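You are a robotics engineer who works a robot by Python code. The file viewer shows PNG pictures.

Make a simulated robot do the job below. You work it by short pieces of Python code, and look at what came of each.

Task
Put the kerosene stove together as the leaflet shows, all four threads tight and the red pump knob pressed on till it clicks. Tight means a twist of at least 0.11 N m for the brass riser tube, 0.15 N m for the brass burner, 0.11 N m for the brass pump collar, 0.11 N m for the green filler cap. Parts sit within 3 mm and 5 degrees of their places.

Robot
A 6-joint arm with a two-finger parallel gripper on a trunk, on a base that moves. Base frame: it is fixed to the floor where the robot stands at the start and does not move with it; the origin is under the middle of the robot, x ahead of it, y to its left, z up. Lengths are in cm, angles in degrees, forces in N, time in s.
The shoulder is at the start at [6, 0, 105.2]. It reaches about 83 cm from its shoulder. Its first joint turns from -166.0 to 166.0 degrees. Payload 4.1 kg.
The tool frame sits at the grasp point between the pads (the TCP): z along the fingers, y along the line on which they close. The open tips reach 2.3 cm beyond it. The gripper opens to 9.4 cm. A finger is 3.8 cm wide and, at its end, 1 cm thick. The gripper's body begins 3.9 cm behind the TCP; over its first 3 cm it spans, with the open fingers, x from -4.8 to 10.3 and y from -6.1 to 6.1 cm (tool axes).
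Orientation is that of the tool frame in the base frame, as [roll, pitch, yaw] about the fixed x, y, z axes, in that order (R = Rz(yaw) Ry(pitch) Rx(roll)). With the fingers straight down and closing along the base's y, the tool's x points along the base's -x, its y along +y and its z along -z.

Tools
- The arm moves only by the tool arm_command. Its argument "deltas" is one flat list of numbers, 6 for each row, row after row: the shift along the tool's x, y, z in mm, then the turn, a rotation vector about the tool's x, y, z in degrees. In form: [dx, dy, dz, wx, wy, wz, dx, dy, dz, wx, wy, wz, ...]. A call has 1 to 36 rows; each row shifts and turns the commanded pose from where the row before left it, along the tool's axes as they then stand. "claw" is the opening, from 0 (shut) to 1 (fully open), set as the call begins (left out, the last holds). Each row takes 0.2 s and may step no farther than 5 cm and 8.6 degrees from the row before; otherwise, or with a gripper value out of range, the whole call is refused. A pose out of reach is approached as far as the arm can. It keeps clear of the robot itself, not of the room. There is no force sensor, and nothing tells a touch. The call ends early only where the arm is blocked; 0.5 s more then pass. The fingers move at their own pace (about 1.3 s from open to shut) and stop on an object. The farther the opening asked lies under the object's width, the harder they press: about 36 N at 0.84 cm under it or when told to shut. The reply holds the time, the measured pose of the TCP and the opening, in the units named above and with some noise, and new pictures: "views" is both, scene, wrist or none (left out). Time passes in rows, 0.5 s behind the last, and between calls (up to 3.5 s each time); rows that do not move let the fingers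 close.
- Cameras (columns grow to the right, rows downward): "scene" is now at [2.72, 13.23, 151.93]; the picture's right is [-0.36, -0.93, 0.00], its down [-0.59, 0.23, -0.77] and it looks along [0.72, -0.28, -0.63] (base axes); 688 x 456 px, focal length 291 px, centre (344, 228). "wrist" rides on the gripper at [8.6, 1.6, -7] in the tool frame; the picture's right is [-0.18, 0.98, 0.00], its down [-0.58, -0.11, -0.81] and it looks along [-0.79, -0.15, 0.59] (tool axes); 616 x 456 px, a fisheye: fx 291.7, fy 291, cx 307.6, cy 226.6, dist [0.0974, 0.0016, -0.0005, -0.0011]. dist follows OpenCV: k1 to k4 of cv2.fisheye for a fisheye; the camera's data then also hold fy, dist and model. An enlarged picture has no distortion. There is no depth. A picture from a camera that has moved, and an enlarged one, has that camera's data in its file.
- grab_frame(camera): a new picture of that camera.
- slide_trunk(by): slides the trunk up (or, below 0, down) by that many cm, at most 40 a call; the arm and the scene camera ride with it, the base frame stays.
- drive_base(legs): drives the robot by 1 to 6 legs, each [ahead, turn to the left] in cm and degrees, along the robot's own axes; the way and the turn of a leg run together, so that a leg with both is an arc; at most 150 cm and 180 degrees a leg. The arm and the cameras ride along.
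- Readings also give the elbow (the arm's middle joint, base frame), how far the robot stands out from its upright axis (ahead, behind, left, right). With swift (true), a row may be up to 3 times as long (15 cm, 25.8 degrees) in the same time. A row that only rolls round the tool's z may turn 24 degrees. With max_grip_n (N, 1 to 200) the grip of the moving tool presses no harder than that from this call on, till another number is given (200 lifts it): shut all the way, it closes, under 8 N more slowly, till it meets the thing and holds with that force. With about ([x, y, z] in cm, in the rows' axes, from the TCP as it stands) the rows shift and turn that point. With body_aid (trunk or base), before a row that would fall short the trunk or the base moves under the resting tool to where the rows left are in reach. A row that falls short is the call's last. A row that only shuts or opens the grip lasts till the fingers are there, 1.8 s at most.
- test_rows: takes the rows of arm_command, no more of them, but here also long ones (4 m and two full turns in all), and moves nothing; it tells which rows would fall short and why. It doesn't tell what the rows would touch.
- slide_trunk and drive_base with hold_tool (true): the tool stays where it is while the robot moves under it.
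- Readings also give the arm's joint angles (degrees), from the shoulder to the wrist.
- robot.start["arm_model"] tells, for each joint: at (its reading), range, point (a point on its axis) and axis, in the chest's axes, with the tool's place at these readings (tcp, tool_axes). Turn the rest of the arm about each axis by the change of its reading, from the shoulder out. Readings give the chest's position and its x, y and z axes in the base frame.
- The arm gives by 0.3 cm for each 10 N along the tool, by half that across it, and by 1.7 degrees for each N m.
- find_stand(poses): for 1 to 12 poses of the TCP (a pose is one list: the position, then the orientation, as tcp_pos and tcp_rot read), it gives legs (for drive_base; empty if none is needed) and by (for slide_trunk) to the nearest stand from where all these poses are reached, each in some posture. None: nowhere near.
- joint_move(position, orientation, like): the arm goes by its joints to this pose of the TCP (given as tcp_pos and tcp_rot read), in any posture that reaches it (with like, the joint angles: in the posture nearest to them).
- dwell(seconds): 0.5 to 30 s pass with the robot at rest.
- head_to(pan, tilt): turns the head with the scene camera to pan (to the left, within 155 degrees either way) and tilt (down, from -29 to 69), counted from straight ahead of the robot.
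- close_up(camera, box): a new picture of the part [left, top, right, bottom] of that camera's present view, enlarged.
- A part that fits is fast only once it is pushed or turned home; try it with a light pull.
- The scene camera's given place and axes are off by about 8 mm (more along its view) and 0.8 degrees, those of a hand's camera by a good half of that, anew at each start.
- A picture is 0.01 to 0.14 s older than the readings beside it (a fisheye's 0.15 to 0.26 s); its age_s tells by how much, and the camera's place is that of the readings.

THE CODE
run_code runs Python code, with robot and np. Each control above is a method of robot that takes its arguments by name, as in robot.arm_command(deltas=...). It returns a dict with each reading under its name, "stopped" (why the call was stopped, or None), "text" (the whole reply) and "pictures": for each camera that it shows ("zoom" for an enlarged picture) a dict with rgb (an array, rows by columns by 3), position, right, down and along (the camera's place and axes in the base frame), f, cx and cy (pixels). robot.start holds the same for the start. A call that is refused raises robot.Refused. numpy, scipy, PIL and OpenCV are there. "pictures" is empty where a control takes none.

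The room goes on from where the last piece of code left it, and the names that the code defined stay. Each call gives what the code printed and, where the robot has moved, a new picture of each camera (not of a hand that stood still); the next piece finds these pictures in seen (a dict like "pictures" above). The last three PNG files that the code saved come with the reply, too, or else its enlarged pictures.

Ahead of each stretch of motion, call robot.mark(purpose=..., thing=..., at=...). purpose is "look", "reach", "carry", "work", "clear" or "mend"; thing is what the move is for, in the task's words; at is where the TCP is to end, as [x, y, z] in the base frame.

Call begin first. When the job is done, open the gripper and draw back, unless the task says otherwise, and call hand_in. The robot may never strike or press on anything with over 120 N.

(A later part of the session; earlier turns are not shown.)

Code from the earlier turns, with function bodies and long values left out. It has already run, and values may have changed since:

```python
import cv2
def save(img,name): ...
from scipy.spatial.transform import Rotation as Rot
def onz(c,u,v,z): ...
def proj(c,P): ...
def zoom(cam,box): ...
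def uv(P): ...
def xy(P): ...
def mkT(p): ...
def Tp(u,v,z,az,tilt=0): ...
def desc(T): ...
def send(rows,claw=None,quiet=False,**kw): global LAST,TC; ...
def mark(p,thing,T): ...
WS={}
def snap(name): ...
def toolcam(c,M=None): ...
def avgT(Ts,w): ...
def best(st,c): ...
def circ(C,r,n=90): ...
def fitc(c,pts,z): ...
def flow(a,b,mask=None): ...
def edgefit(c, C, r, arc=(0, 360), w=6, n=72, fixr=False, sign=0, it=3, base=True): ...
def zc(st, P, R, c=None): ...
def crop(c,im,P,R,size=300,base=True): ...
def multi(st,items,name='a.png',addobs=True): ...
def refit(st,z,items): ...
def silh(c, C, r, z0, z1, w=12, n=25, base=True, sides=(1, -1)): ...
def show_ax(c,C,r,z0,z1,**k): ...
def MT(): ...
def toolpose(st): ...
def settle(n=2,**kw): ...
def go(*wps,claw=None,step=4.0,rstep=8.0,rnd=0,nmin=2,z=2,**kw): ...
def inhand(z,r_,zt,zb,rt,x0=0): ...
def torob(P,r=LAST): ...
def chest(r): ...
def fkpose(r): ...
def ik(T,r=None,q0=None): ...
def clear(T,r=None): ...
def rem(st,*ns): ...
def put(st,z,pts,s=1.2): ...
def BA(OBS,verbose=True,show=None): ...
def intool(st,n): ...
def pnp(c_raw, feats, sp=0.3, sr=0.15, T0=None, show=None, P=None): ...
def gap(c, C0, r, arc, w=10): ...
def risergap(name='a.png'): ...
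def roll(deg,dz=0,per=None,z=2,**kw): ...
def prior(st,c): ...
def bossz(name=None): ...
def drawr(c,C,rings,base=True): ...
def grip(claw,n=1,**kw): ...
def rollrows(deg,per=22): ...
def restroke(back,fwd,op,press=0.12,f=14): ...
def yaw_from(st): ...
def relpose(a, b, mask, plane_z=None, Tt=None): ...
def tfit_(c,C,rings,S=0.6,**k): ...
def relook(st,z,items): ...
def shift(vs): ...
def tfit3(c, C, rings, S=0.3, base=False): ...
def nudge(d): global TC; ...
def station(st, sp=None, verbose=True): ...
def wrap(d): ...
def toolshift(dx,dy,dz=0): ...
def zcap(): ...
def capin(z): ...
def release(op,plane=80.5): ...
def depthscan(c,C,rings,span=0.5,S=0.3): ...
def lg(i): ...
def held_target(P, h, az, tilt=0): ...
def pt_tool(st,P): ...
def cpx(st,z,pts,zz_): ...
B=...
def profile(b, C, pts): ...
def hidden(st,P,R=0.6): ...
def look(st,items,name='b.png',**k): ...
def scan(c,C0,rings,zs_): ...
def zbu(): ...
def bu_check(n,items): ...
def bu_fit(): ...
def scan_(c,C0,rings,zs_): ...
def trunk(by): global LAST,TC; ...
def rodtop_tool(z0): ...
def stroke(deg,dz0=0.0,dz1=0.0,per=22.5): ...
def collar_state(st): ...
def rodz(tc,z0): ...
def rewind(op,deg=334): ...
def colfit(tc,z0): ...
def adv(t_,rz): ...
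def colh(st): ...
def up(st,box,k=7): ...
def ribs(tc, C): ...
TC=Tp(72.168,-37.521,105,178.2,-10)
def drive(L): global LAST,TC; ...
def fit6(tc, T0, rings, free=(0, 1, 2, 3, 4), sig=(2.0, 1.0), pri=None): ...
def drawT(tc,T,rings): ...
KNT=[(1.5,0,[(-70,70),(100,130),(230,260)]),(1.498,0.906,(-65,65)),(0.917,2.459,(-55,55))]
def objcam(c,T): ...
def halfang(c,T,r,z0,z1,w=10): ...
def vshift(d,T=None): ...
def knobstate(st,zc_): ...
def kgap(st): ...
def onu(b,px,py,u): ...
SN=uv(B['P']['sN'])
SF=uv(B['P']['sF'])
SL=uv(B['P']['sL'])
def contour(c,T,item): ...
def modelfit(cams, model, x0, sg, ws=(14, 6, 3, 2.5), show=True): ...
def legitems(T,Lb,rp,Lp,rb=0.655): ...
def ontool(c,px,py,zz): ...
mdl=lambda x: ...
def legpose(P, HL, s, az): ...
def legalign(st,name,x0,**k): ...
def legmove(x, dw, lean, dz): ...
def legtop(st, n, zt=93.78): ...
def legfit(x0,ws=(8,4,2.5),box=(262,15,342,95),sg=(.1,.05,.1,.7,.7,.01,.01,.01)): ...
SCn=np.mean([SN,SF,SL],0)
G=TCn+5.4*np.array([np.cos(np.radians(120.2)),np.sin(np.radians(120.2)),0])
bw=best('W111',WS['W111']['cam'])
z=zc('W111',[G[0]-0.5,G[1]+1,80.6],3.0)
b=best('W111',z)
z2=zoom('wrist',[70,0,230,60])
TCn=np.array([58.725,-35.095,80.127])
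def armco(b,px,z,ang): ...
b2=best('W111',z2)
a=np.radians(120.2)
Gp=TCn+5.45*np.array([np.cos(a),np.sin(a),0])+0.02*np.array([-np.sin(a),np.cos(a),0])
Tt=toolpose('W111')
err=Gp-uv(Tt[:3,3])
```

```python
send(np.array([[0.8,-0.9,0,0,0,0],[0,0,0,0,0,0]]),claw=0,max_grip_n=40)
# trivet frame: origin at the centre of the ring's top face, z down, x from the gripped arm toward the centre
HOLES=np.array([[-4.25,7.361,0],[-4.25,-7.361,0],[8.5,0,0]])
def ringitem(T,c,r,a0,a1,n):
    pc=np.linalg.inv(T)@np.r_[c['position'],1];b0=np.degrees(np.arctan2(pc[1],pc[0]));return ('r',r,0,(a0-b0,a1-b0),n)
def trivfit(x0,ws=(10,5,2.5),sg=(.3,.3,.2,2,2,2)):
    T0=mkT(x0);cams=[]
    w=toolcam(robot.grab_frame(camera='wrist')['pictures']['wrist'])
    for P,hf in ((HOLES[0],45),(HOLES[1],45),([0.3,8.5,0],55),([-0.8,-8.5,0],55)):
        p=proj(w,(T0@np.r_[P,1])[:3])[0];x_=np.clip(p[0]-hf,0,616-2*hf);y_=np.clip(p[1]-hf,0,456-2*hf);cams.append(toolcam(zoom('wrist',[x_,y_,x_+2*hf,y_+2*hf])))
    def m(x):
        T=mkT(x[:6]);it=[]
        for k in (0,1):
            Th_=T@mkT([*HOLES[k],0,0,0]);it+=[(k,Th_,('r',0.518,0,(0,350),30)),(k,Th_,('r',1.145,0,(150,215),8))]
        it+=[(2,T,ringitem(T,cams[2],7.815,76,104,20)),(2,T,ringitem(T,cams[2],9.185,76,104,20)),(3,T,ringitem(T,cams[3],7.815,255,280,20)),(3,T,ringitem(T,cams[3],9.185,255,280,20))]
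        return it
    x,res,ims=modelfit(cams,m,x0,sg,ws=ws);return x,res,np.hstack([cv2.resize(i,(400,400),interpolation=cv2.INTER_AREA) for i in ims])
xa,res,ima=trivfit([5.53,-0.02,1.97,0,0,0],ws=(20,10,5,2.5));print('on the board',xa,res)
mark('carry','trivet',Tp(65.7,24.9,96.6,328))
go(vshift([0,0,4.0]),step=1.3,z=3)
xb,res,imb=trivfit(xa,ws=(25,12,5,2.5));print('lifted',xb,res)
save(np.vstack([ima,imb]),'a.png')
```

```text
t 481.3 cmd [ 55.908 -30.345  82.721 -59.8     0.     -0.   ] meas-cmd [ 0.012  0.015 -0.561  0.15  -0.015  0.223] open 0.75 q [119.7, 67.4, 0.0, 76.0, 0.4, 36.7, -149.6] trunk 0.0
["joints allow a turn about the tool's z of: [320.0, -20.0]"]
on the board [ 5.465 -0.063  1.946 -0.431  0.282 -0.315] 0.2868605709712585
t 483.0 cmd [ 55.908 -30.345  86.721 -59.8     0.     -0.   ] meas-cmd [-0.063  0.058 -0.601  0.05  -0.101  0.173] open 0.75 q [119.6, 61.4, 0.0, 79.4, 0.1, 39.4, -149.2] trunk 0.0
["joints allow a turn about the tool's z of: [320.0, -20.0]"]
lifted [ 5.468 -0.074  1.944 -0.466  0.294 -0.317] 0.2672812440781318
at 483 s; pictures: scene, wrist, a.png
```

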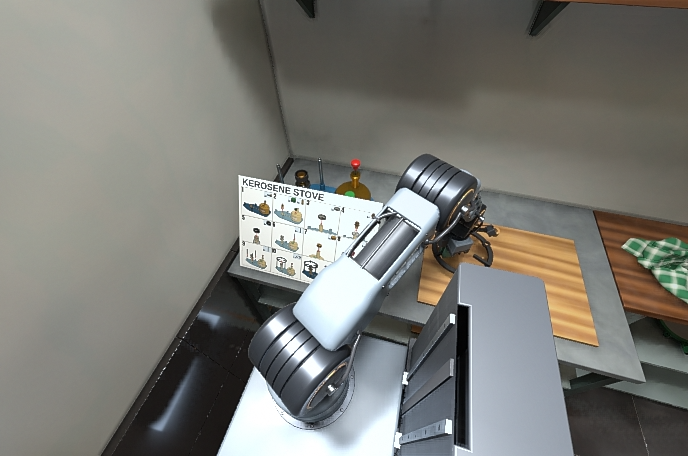

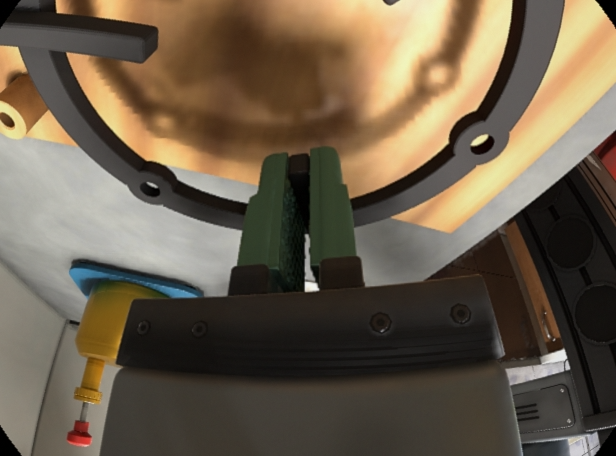

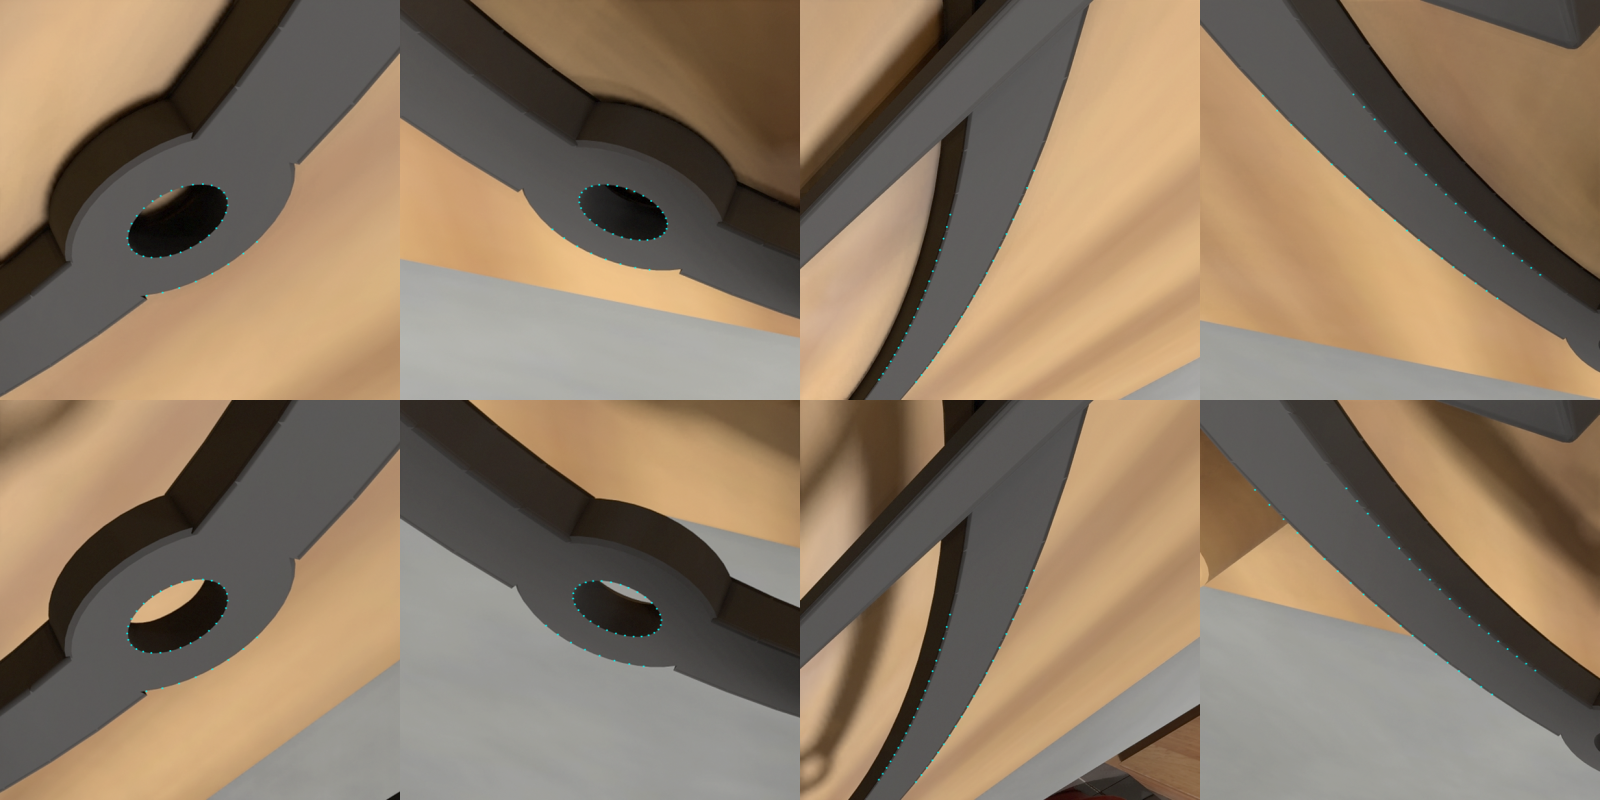

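```python
HT=mkT([xb[0],xb[1],xb[2],0,0,xb[5]])
def trivpose(C,az):
    T=Tp(C[0],C[1],C[2],az);return T@np.linalg.inv(HT)
print(desc(TC@HT))
Th=trivpose([SCn[0],SCn[1],97.35+0.6],327.9)
way=[trivpose([60.5,-33.5,93],302),trivpose([66.5,-24,102.5],307),trivpose([69,-10,104],314),trivpose([70,9,104],322),trivpose([70.37,20.5,102.5],327.5),Th]
for T in way: print(desc(T),clear(T))
go(*way,step=3.6,rnd=2,z=4)
snap('W113')
for n,s_ in (('pN',SN),('pL',SL),('pF',SF)): B['P'][n]=xy([s_[0],s_[1],94.97])
xc,res,imc=trivfit(xb);print(xc,res)
outs=[]
for n in ('pN','pL'):
    x_,res,im,z=legtop('W113',n,94.15);print(n,x_,res);outs.append(im)
save(np.hstack(outs),'a.png')
```

```text
[ 58.722 -35.034  84.777 -59.483   0.     -0.   ]
[ 57.565 -28.885  94.944 -58.317  -0.     -0.   ] (array([ 117.,   51.,    0.,   81.,   -0.,   48., -148.]), np.float64(0.0), 'forearm', np.float64(21.2), 'elbow', np.float64(28.2), 'upper', np.float64(34.8))
[ 63.174 -19.659 104.444 -53.317  -0.     -0.   ] (array([ 106.,   45.,    0.,   74.,   -0.,   61., -142.]), np.float64(0.0), 'forearm', np.float64(22.6), 'elbow', np.float64(30.3), 'upper', np.float64(36.2))
[ 65.17   -6.096 105.944 -46.317  -0.     -0.   ] (array([  92.,   44.,    0.,   73.,   -0.,   63., -135.]), np.float64(0.0), 'forearm', np.float64(22.5), 'elbow', np.float64(30.5), 'upper', np.float64(36.3))
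[ 65.664  12.333 105.944 -38.317  -0.     -0.   ] (array([  74.,   50.,    0.,   62.,   -0.,   68., -125.]), np.float64(0.0), 'forearm', np.float64(22.4), 'elbow', np.float64(28.7), 'upper', np.float64(33.8))
[ 65.735  23.402 104.444 -32.817  -0.     -0.   ] (array([  64.,   63.,    0.,   41.,   -0.,   76., -121.]), np.float64(0.0), 'forearm', np.float64(20.3), 'elbow', np.float64(24.1), 'upper', np.float64(28.1))
[ 65.716  24.868  99.894 -32.417  -0.     -0.   ] (array([  63.,   69.,    0.,   38.,   -0.,   73., -120.]), np.float64(0.0), 'forearm', np.float64(16.3), 'elbow', np.float64(20.7), 'upper', np.float64(25.5))
t 488.3 cmd [ 65.716  24.868  99.894 -32.417   0.      0.   ] meas-cmd [-0.079  0.143 -0.564 -0.233 -0.    -0.   ] open 0.75 q [63.1, 69.0, 0.0, 38.6, 0.1, 72.5, -119.6] trunk 0.0
["joints allow a turn about the tool's z of: [290.0, -50.0]"]
[ 5.466 -0.059  1.951 -0.375  0.226 -0.236] 0.46286824061365084
pN [62.773 17.972 94.244] 0.1332154951642852
pL [70.595 30.498 94.234] 0.3144280127806791
at 488 s; pictures: scene, wrist, a.png
```

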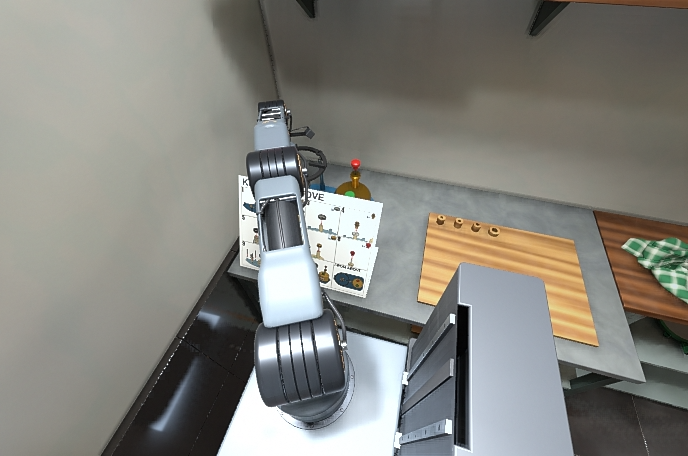

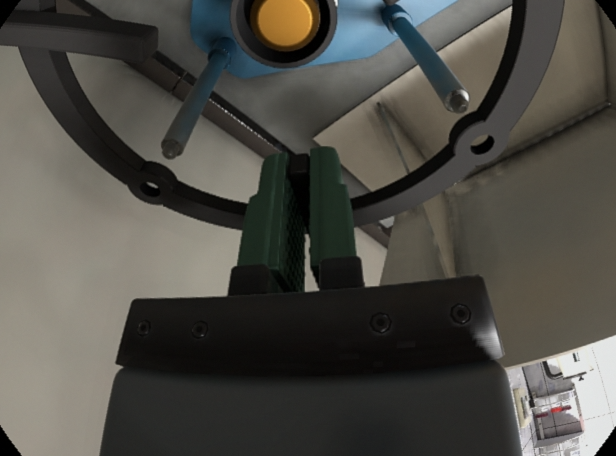

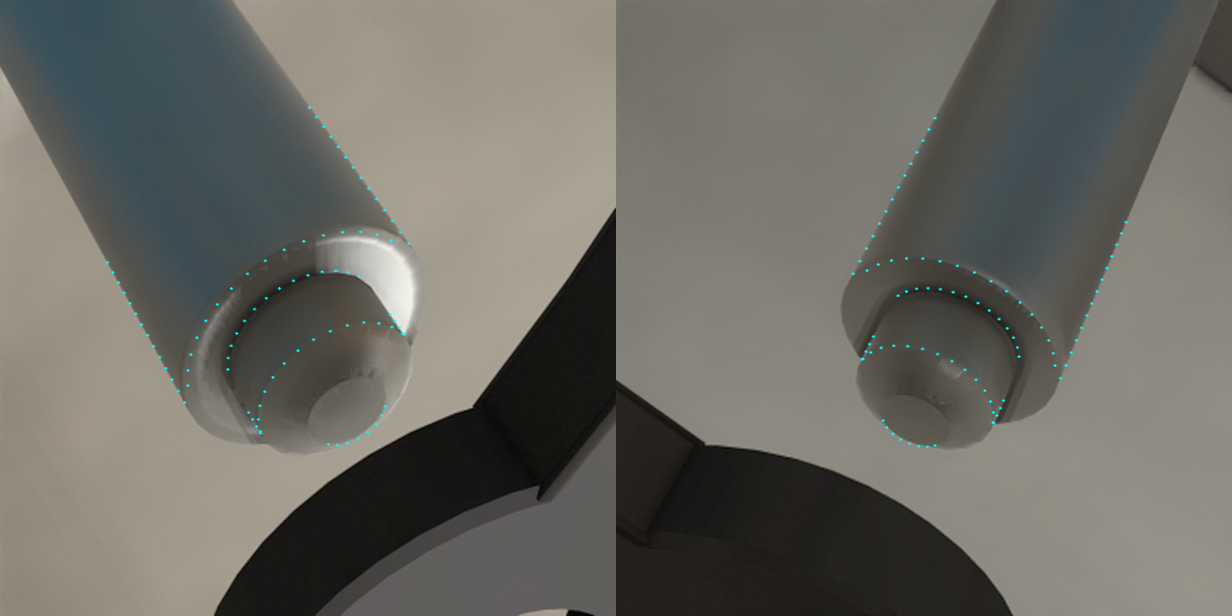

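```python
pN=np.array([62.773,17.972,94.244]);pL=np.array([70.595,30.498,94.234])
Tt=toolpose('W113');Tv=Tt@mkT((xb+xc)/2)
hs=[uv((Tv@np.r_[h_,1])[:3]) for h_ in HOLES];print(np.round(hs,3))
mid=(pN+pL)/2;dr=(pL-pN)[:2]/np.linalg.norm((pL-pN)[:2]);pF=np.r_[mid[:2]+12.75*np.array([dr[1],-dr[0]]),94.24];print('third pin',pF,'map',SF+((pN-SN)+(pL-SL))/2*[1,1,0])
for h_,p_ in zip(hs,(pN,pL,pF)): print((p_-h_).round(3))
hd=(hs[1]-hs[0])[:2];print('yaw',np.degrees(np.arctan2(dr[1],dr[0])-np.arctan2(hd[1],hd[0])))
```

```text
[[62.832 18.074 97.613]
 [70.7   30.516 97.498]
 [77.542 17.481 97.604]]
third pin [77.499 17.482 94.24 ] map [77.528 17.454 82.251]
[-0.059 -0.102 -3.369]
[-0.105 -0.018 -3.264]
[-0.043  0.001 -3.364]
yaw 0.3262551392900063
at 488 s; pictures: none, as the robot has not moved
```

```python
Cc=(TC@HT)[:3,3];R_=Rot.from_euler('z',0.25,degrees=True).as_matrix();T=TC.copy();T[:3,:3]=R_@TC[:3,:3];T[:3,3]=Cc+R_@(TC[:3,3]-Cc)+xy([-0.05,-0.03,0])
go(vshift([0,0,-0.9],T),vshift([0,0,-2.3],T),step=0.45,z=2)
snap('W114');WS['W114']['contact']=True
xd,res,imd=trivfit(xc);print(xd,res)
za=zoom('wrist',[425,85,525,185]);zb=zoom('wrist',[108,135,208,235]);save((255*(np.hstack([za['rgb'],zb['rgb']])/255.)**.65).astype('uint8'),'a.png')
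zs=zoom('scene',[270,130,350,190]);save(zs['rgb'],'b.png')
```

```text
t 490.2 cmd [ 65.653  24.818  97.594 -32.167   0.     -0.   ] meas-cmd [-0.041 -0.08  -0.614  0.017 -0.085  0.053] open 0.75 q [63.2, 70.7, 0.0, 39.5, 0.1, 69.8, -120.3] trunk 0.0
["joints allow a turn about the tool's z of: [290.0, -50.0]"]
[ 5.468 -0.07   1.948 -0.416  0.231 -0.286] 0.25165550939143855
at 490 s; pictures: scene, wrist, a.png, b.png
```

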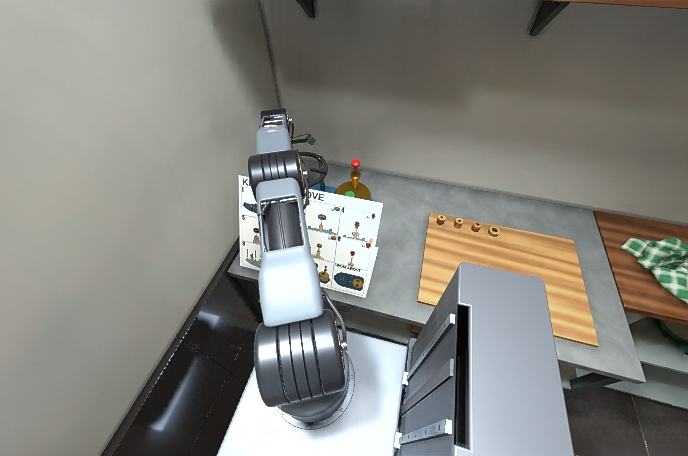

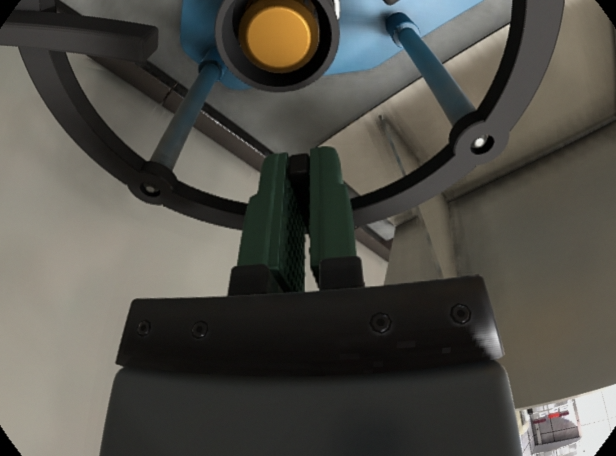

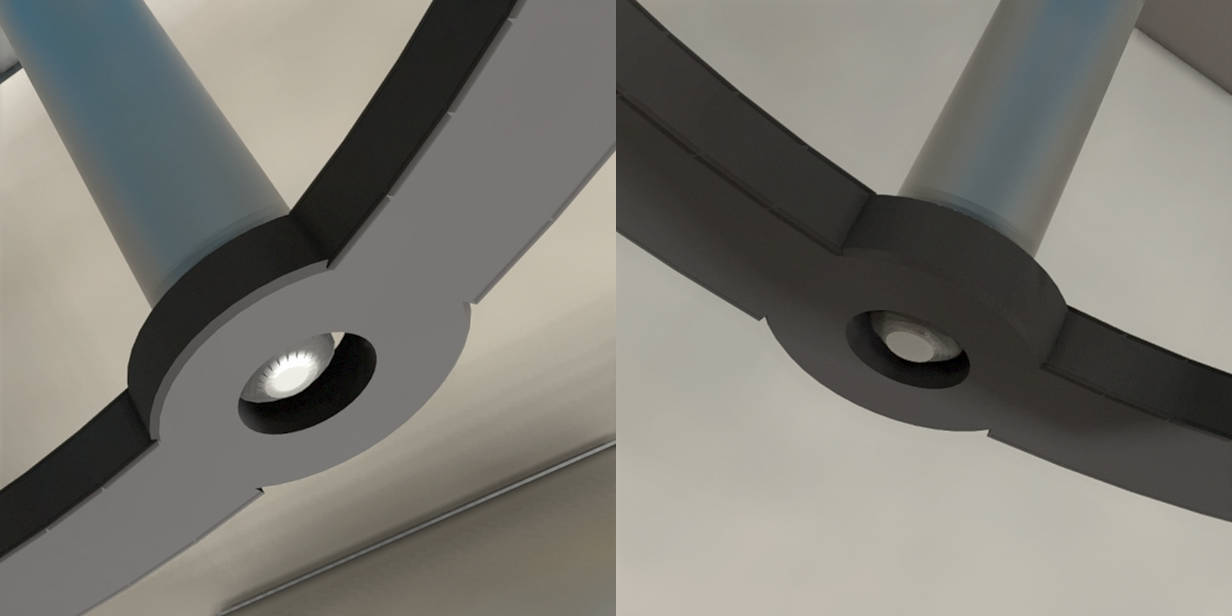

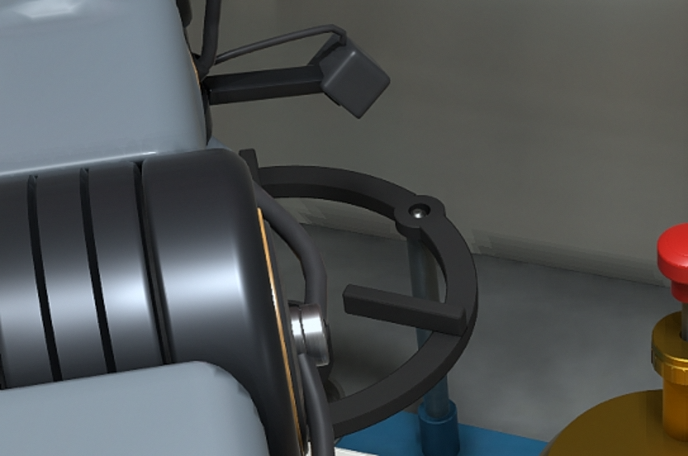

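```python
go(vshift([0,0,-0.42]),step=0.2,z=2)
xd,res,imd=trivfit(xc);print(xd,res)
za=zoom('wrist',[425,85,525,185]);zb=zoom('wrist',[108,135,208,235]);save((255*(np.hstack([za['rgb'],zb['rgb']])/255.)**.65).astype('uint8'),'a.png')
zs=zoom('scene',[295,142,343,174]);save((255*(zs['rgb']/255.)**.65).astype('uint8'),'b.png')
```

```text
t 491.6 cmd [ 65.653  24.818  97.174 -32.167   0.     -0.   ] meas-cmd [ 0.058 -0.071 -0.264  0.017  0.053  0.085] open 0.75 q [63.3, 71.2, 0.0, 38.7, 0.0, 70.0, -120.3] trunk 0.0
["joints allow a turn about the tool's z of: [290.0, -50.0]"]
[ 5.468 -0.071  1.948 -0.414  0.234 -0.295] 0.26057236195974676
at 492 s; pictures: scene, wrist, a.png, b.png
```

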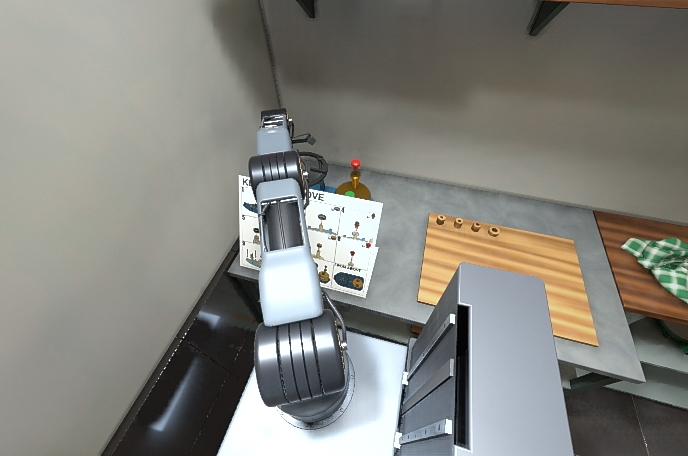

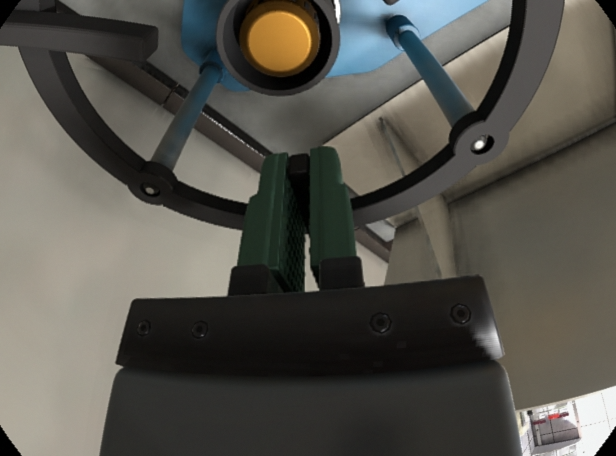

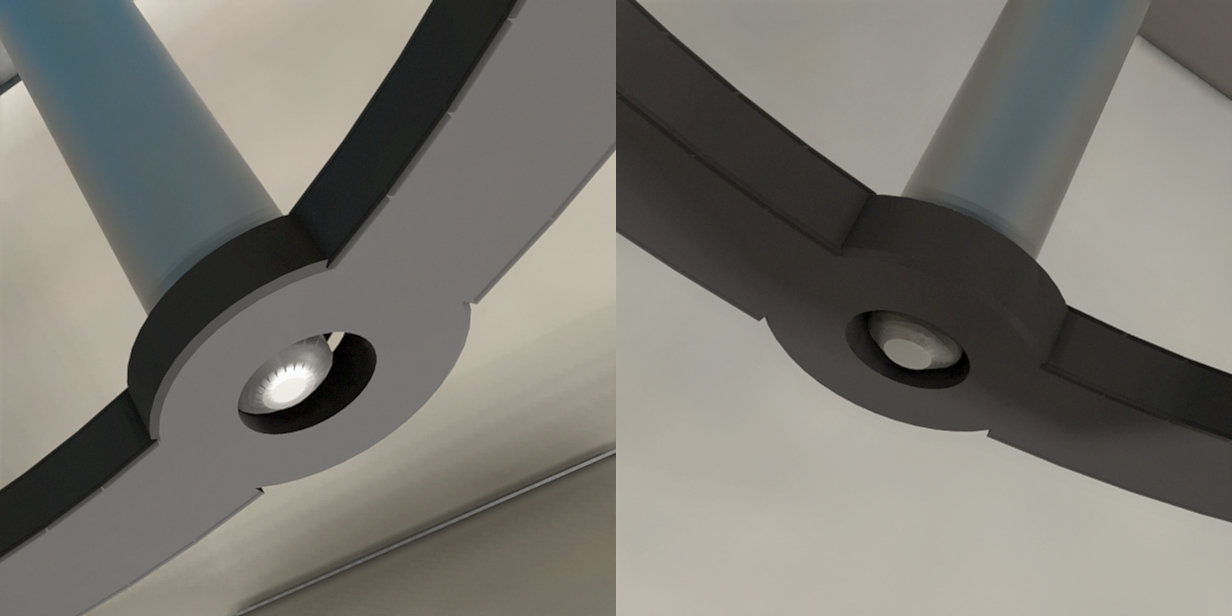

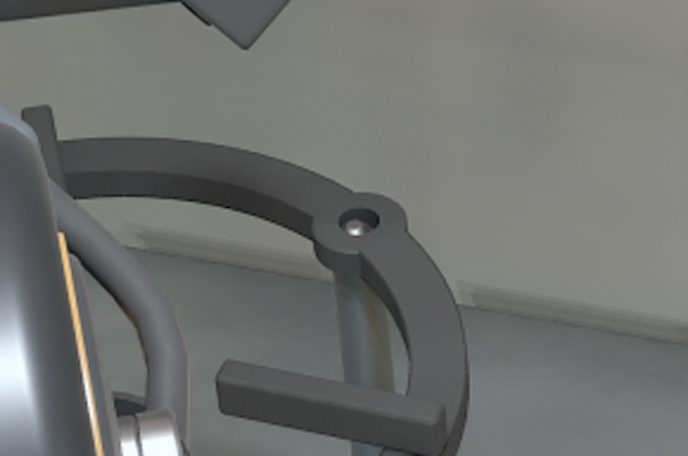

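```python
mark('clear','trivet',Tp(64.5,23.5,107,328))
send(np.array([[0,0,-2.0,0,0,0],[0,0,-1.5,0,0,0],[0,0,0,0,0,0]]),claw=1.9/9.4,quiet=True)
go(vshift([0,0,3.5]),Tp(64.5,23.5,107,328),step=2.2,rnd=1,z=3)
snap('W115')
for n,s_ in (('tN',SN),('tL',SL),('tF',SF)): B['P'][n]=xy([s_[0],s_[1],94.96])
o=look('W115',[(n,[(.518,0,(0,360)),(1.145,0,[(-40,40),(140,220)])]) for n in ('tN','tL','tF')],'a.png',addobs=False)
z=zoom('wrist',[130,0,490,230]);save((255*(z['rgb']/255.)**.7).astype('uint8'),'b.png')
zs=zoom('scene',[265,130,385,210]);save((255*(zs['rgb']/255.)**.7).astype('uint8'),'c.png')
```

```text
["joints allow a turn about the tool's z of: [290.0, -50.0]"]
t 494.7 cmd [ 64.5  23.5 107.  -32.    0.    0. ] meas-cmd [ 0.018 -0.088 -0.48  -0.15   0.053  0.085] open 1.86 q [63.9, 58.4, 0.0, 46.3, 0.0, 75.1, -120.9] trunk 0.0
["joints allow a turn about the tool's z of: [290.0, -50.0]"]
tF out of view
tN [62.666 17.929 94.96 ] moved [-0.158 -0.092] score 1.18
tL [70.517 30.502 94.96 ] moved [-0.171  0.004] score 1.03
at 495 s; pictures: scene, wrist, a.png, b.png, c.png
```

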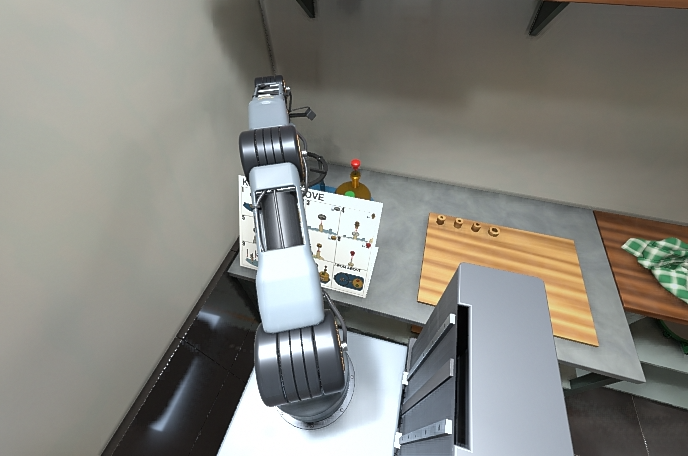

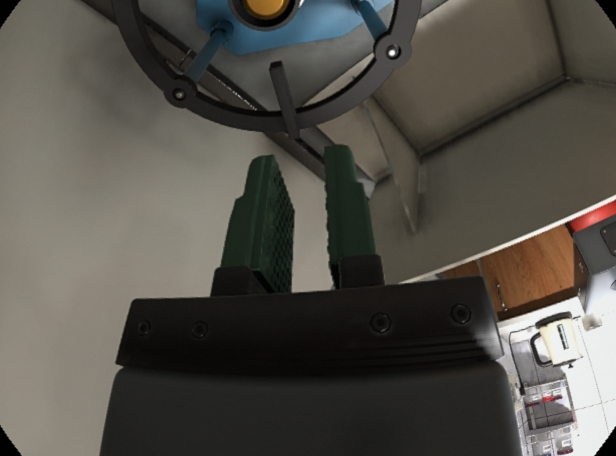

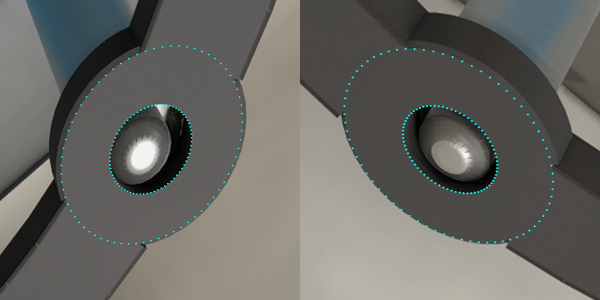

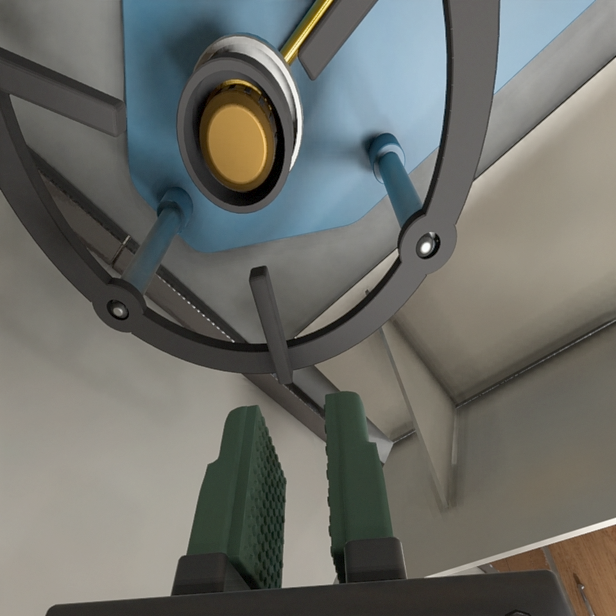

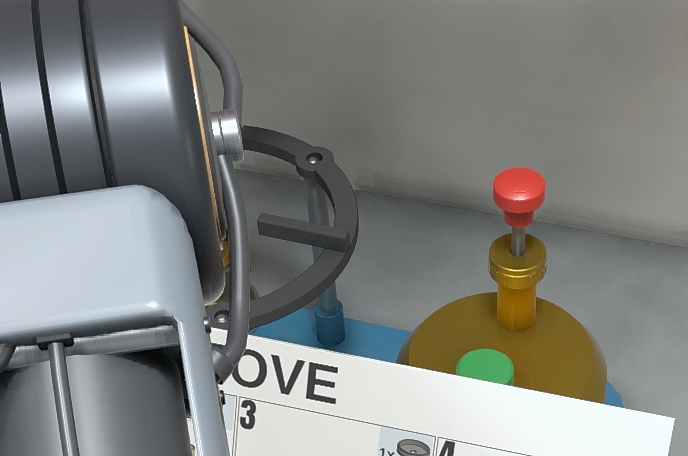

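```python
Te=Tp(62.5,-12,111,266);print(clear(Te))
mark('clear','trivet',Te)
go(Tp(64,12,110,308),Te,step=4.2,rnd=2,z=3,claw=1.0)
snap('W116')
o=look('W116',[(n,[(.518,0,(0,360)),(1.145,0,[(-40,40),(140,220)])]) for n in ('tN','tL','tF')]+[('ctop',[(1.648,0,(-80,80))])],None,addobs=False)
z=zoom('wrist',[170,60,400,290]);save((255*(z['rgb']/255.)**.7).astype('uint8'),'a.png')
zs=zoom('scene',[262,135,382,215]);save((255*(zs['rgb']/255.)**.7).astype('uint8'),'b.png')
zf=zc('W116',[SF[0],SF[1],94.5],2.0);zl=zc('W116',[SL[0],SL[1],94.5],2.0);zn=zc('W116',[SN[0],SN[1],94.5],2.0)
save((255*(np.hstack([cv2.resize(q['rgb'],(480,480)) for q in (zf,zl,zn)])/255.)**.65).astype('uint8'),'c.png')
```

```text
(array([ 99.,  36.,   0.,  77.,   0.,  66., -94.]), np.float64(0.0), 'forearm', np.float64(26.1), 'elbow', np.float64(35.0), 'upper', np.float64(39.6))
t 497.6 cmd [ 62.5 -12.  111.  -94.    0.    0. ] meas-cmd [-0.031  0.016 -0.45  -0.15  -0.007 -0.1  ] open 9.36 q [98.6, 36.6, 0.0, 77.6, 0.0, 65.9, -93.6] trunk 0.0
["joints allow a turn about the tool's z of: [260.0, -70.0]"]
tL hidden
tN [62.763 17.846 94.96 ] moved [-0.062 -0.175] score 1.03
tF [77.473 17.392 94.96 ] moved [-0.128 -0.086] score 0.91
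ctop [72.947  3.255 94.42 ] moved [0.02  0.121] score 0.92
at 498 s; pictures: scene, wrist, a.png, b.png, c.png
```

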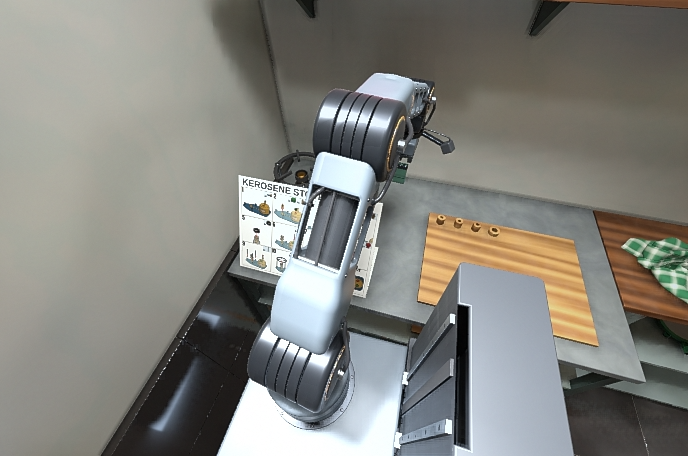

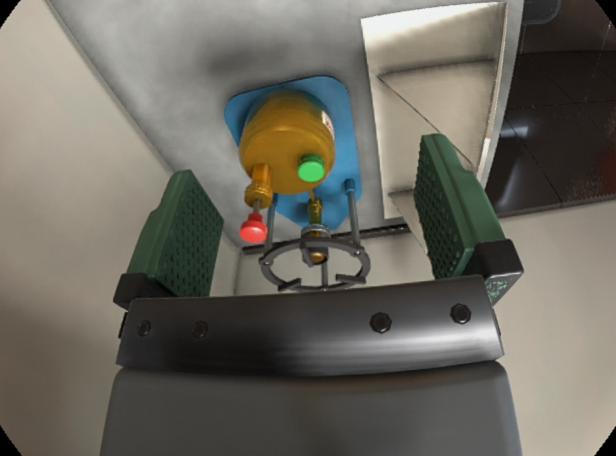

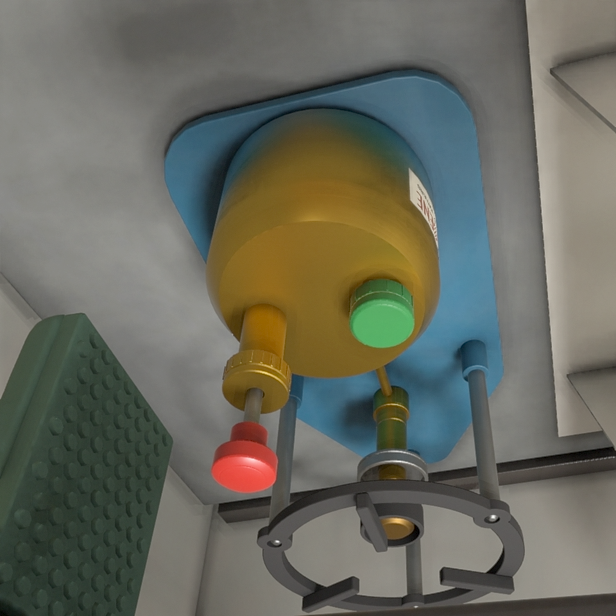

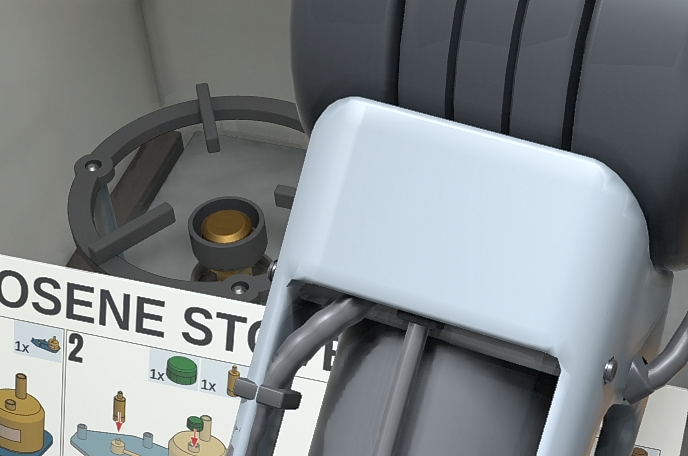

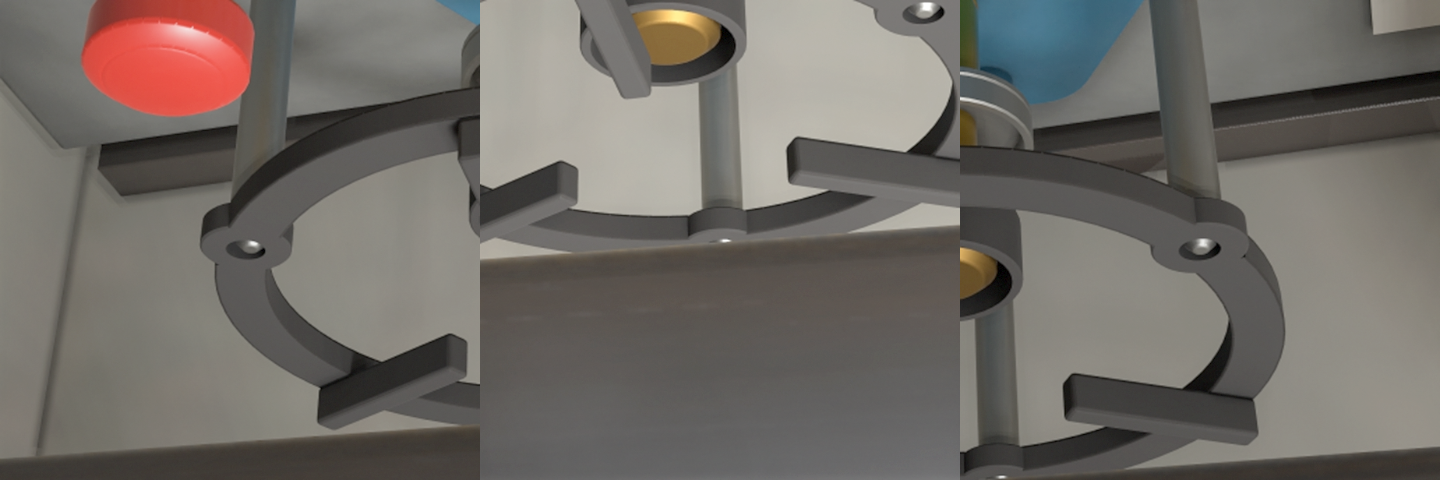

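```python
o=look('W116',[('sN',[(0.93,0,(-110,110)),(1.0,-0.07,(-90,90))]),('ctop',[(1.648,0,(-80,80)),(.47,0,(-100,100))])],'a.png');station('W116')
def down(P):
    T=np.eye(4);T[:3,:3]=Rot.from_euler('x',180,degrees=True).as_matrix();T[:3,3]=xy(P);return T
# trivet: ring edges and two holes
cs=[best('W116',zc('W116',[P[0],P[1],94.96],2.0)) for P in (SN,SF)]+[best('W116',zoom('wrist',[250,205,380,300]))]
T0=Tp(SCn[0],SCn[1],94.96,327.9)
def m(x):
    T=T0@mkT(x);it=[]
    for k,h_ in ((0,HOLES[0]),(1,HOLES[2])): it+=[(k,T@mkT([*h_,0,0,0]),('r',0.518,0,(0,350),30))]
    for r_,arcs in ((7.815,((-40,-12),(12,40))),(9.185,((-45,-12),(12,45),(80,105),(255,280)))):
        for a_ in arcs: it.append((2,T,('r',r_,0,a_,12)))
    return it
x,res,ims=modelfit(cs,m,np.zeros(6),[.3,.3,.2,1,1,1],ws=(8,4,2.5));print('trivet off its place',uv((T0@mkT(x))[:3,3]-T0[:3,3]),'angles',x[3:],res)
zk=best('W116',zc('W116',[72.93,3.13,98.6],2.2));Tk,sc,xk=fit6(zk,down([72.93,3.134,99.46]),KNT,free=(0,1,2));print('knob rim',uv(Tk[:3,3]),'expected z',94.42+5.045,sc)
save(np.hstack([ims[2],drawT(zk,Tk,KNT)]),'b.png')
```

```text
sN [62.774 18.047 82.276] moved [-0.05   0.026] score 0.77
ctop [72.944  3.25  94.42 ] moved [0.017 0.116] score 0.92
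W116 tool-cmd [ 0.027 -0.011 -0.345 -0.168 -0.085 -0.039] res {'sN': [-0.5, 1.6], 'ctop': [0.2, -1.4]}
trivet off its place [-0.076 -0.17  -0.057] angles [-0.139  0.138 -0.191] 0.23528498886852894
knob rim [73.002  3.235 99.383] expected z 99.465 0.9029070687859666
at 498 s; pictures: a.png, b.png
```

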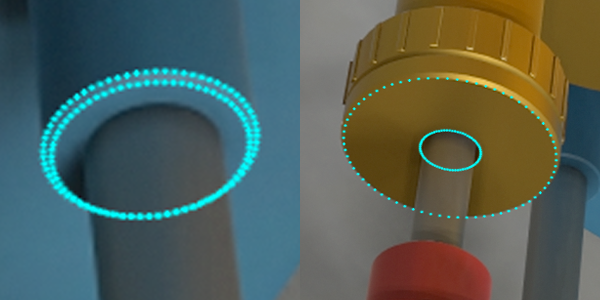

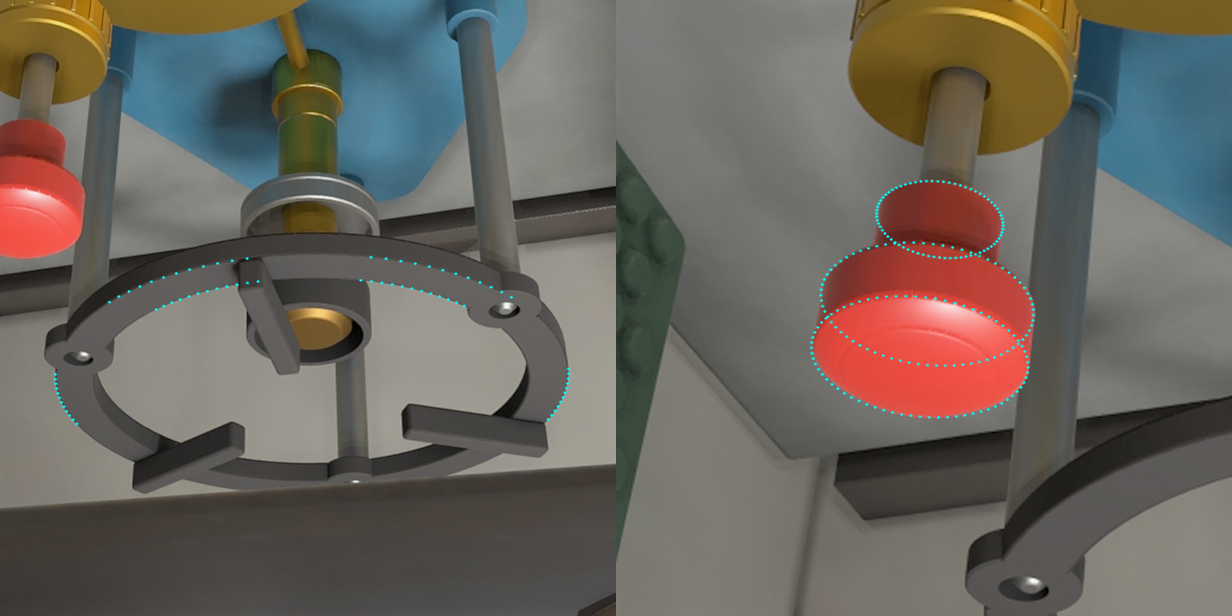

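Request:
hand_in()

```text
Handed in.
```

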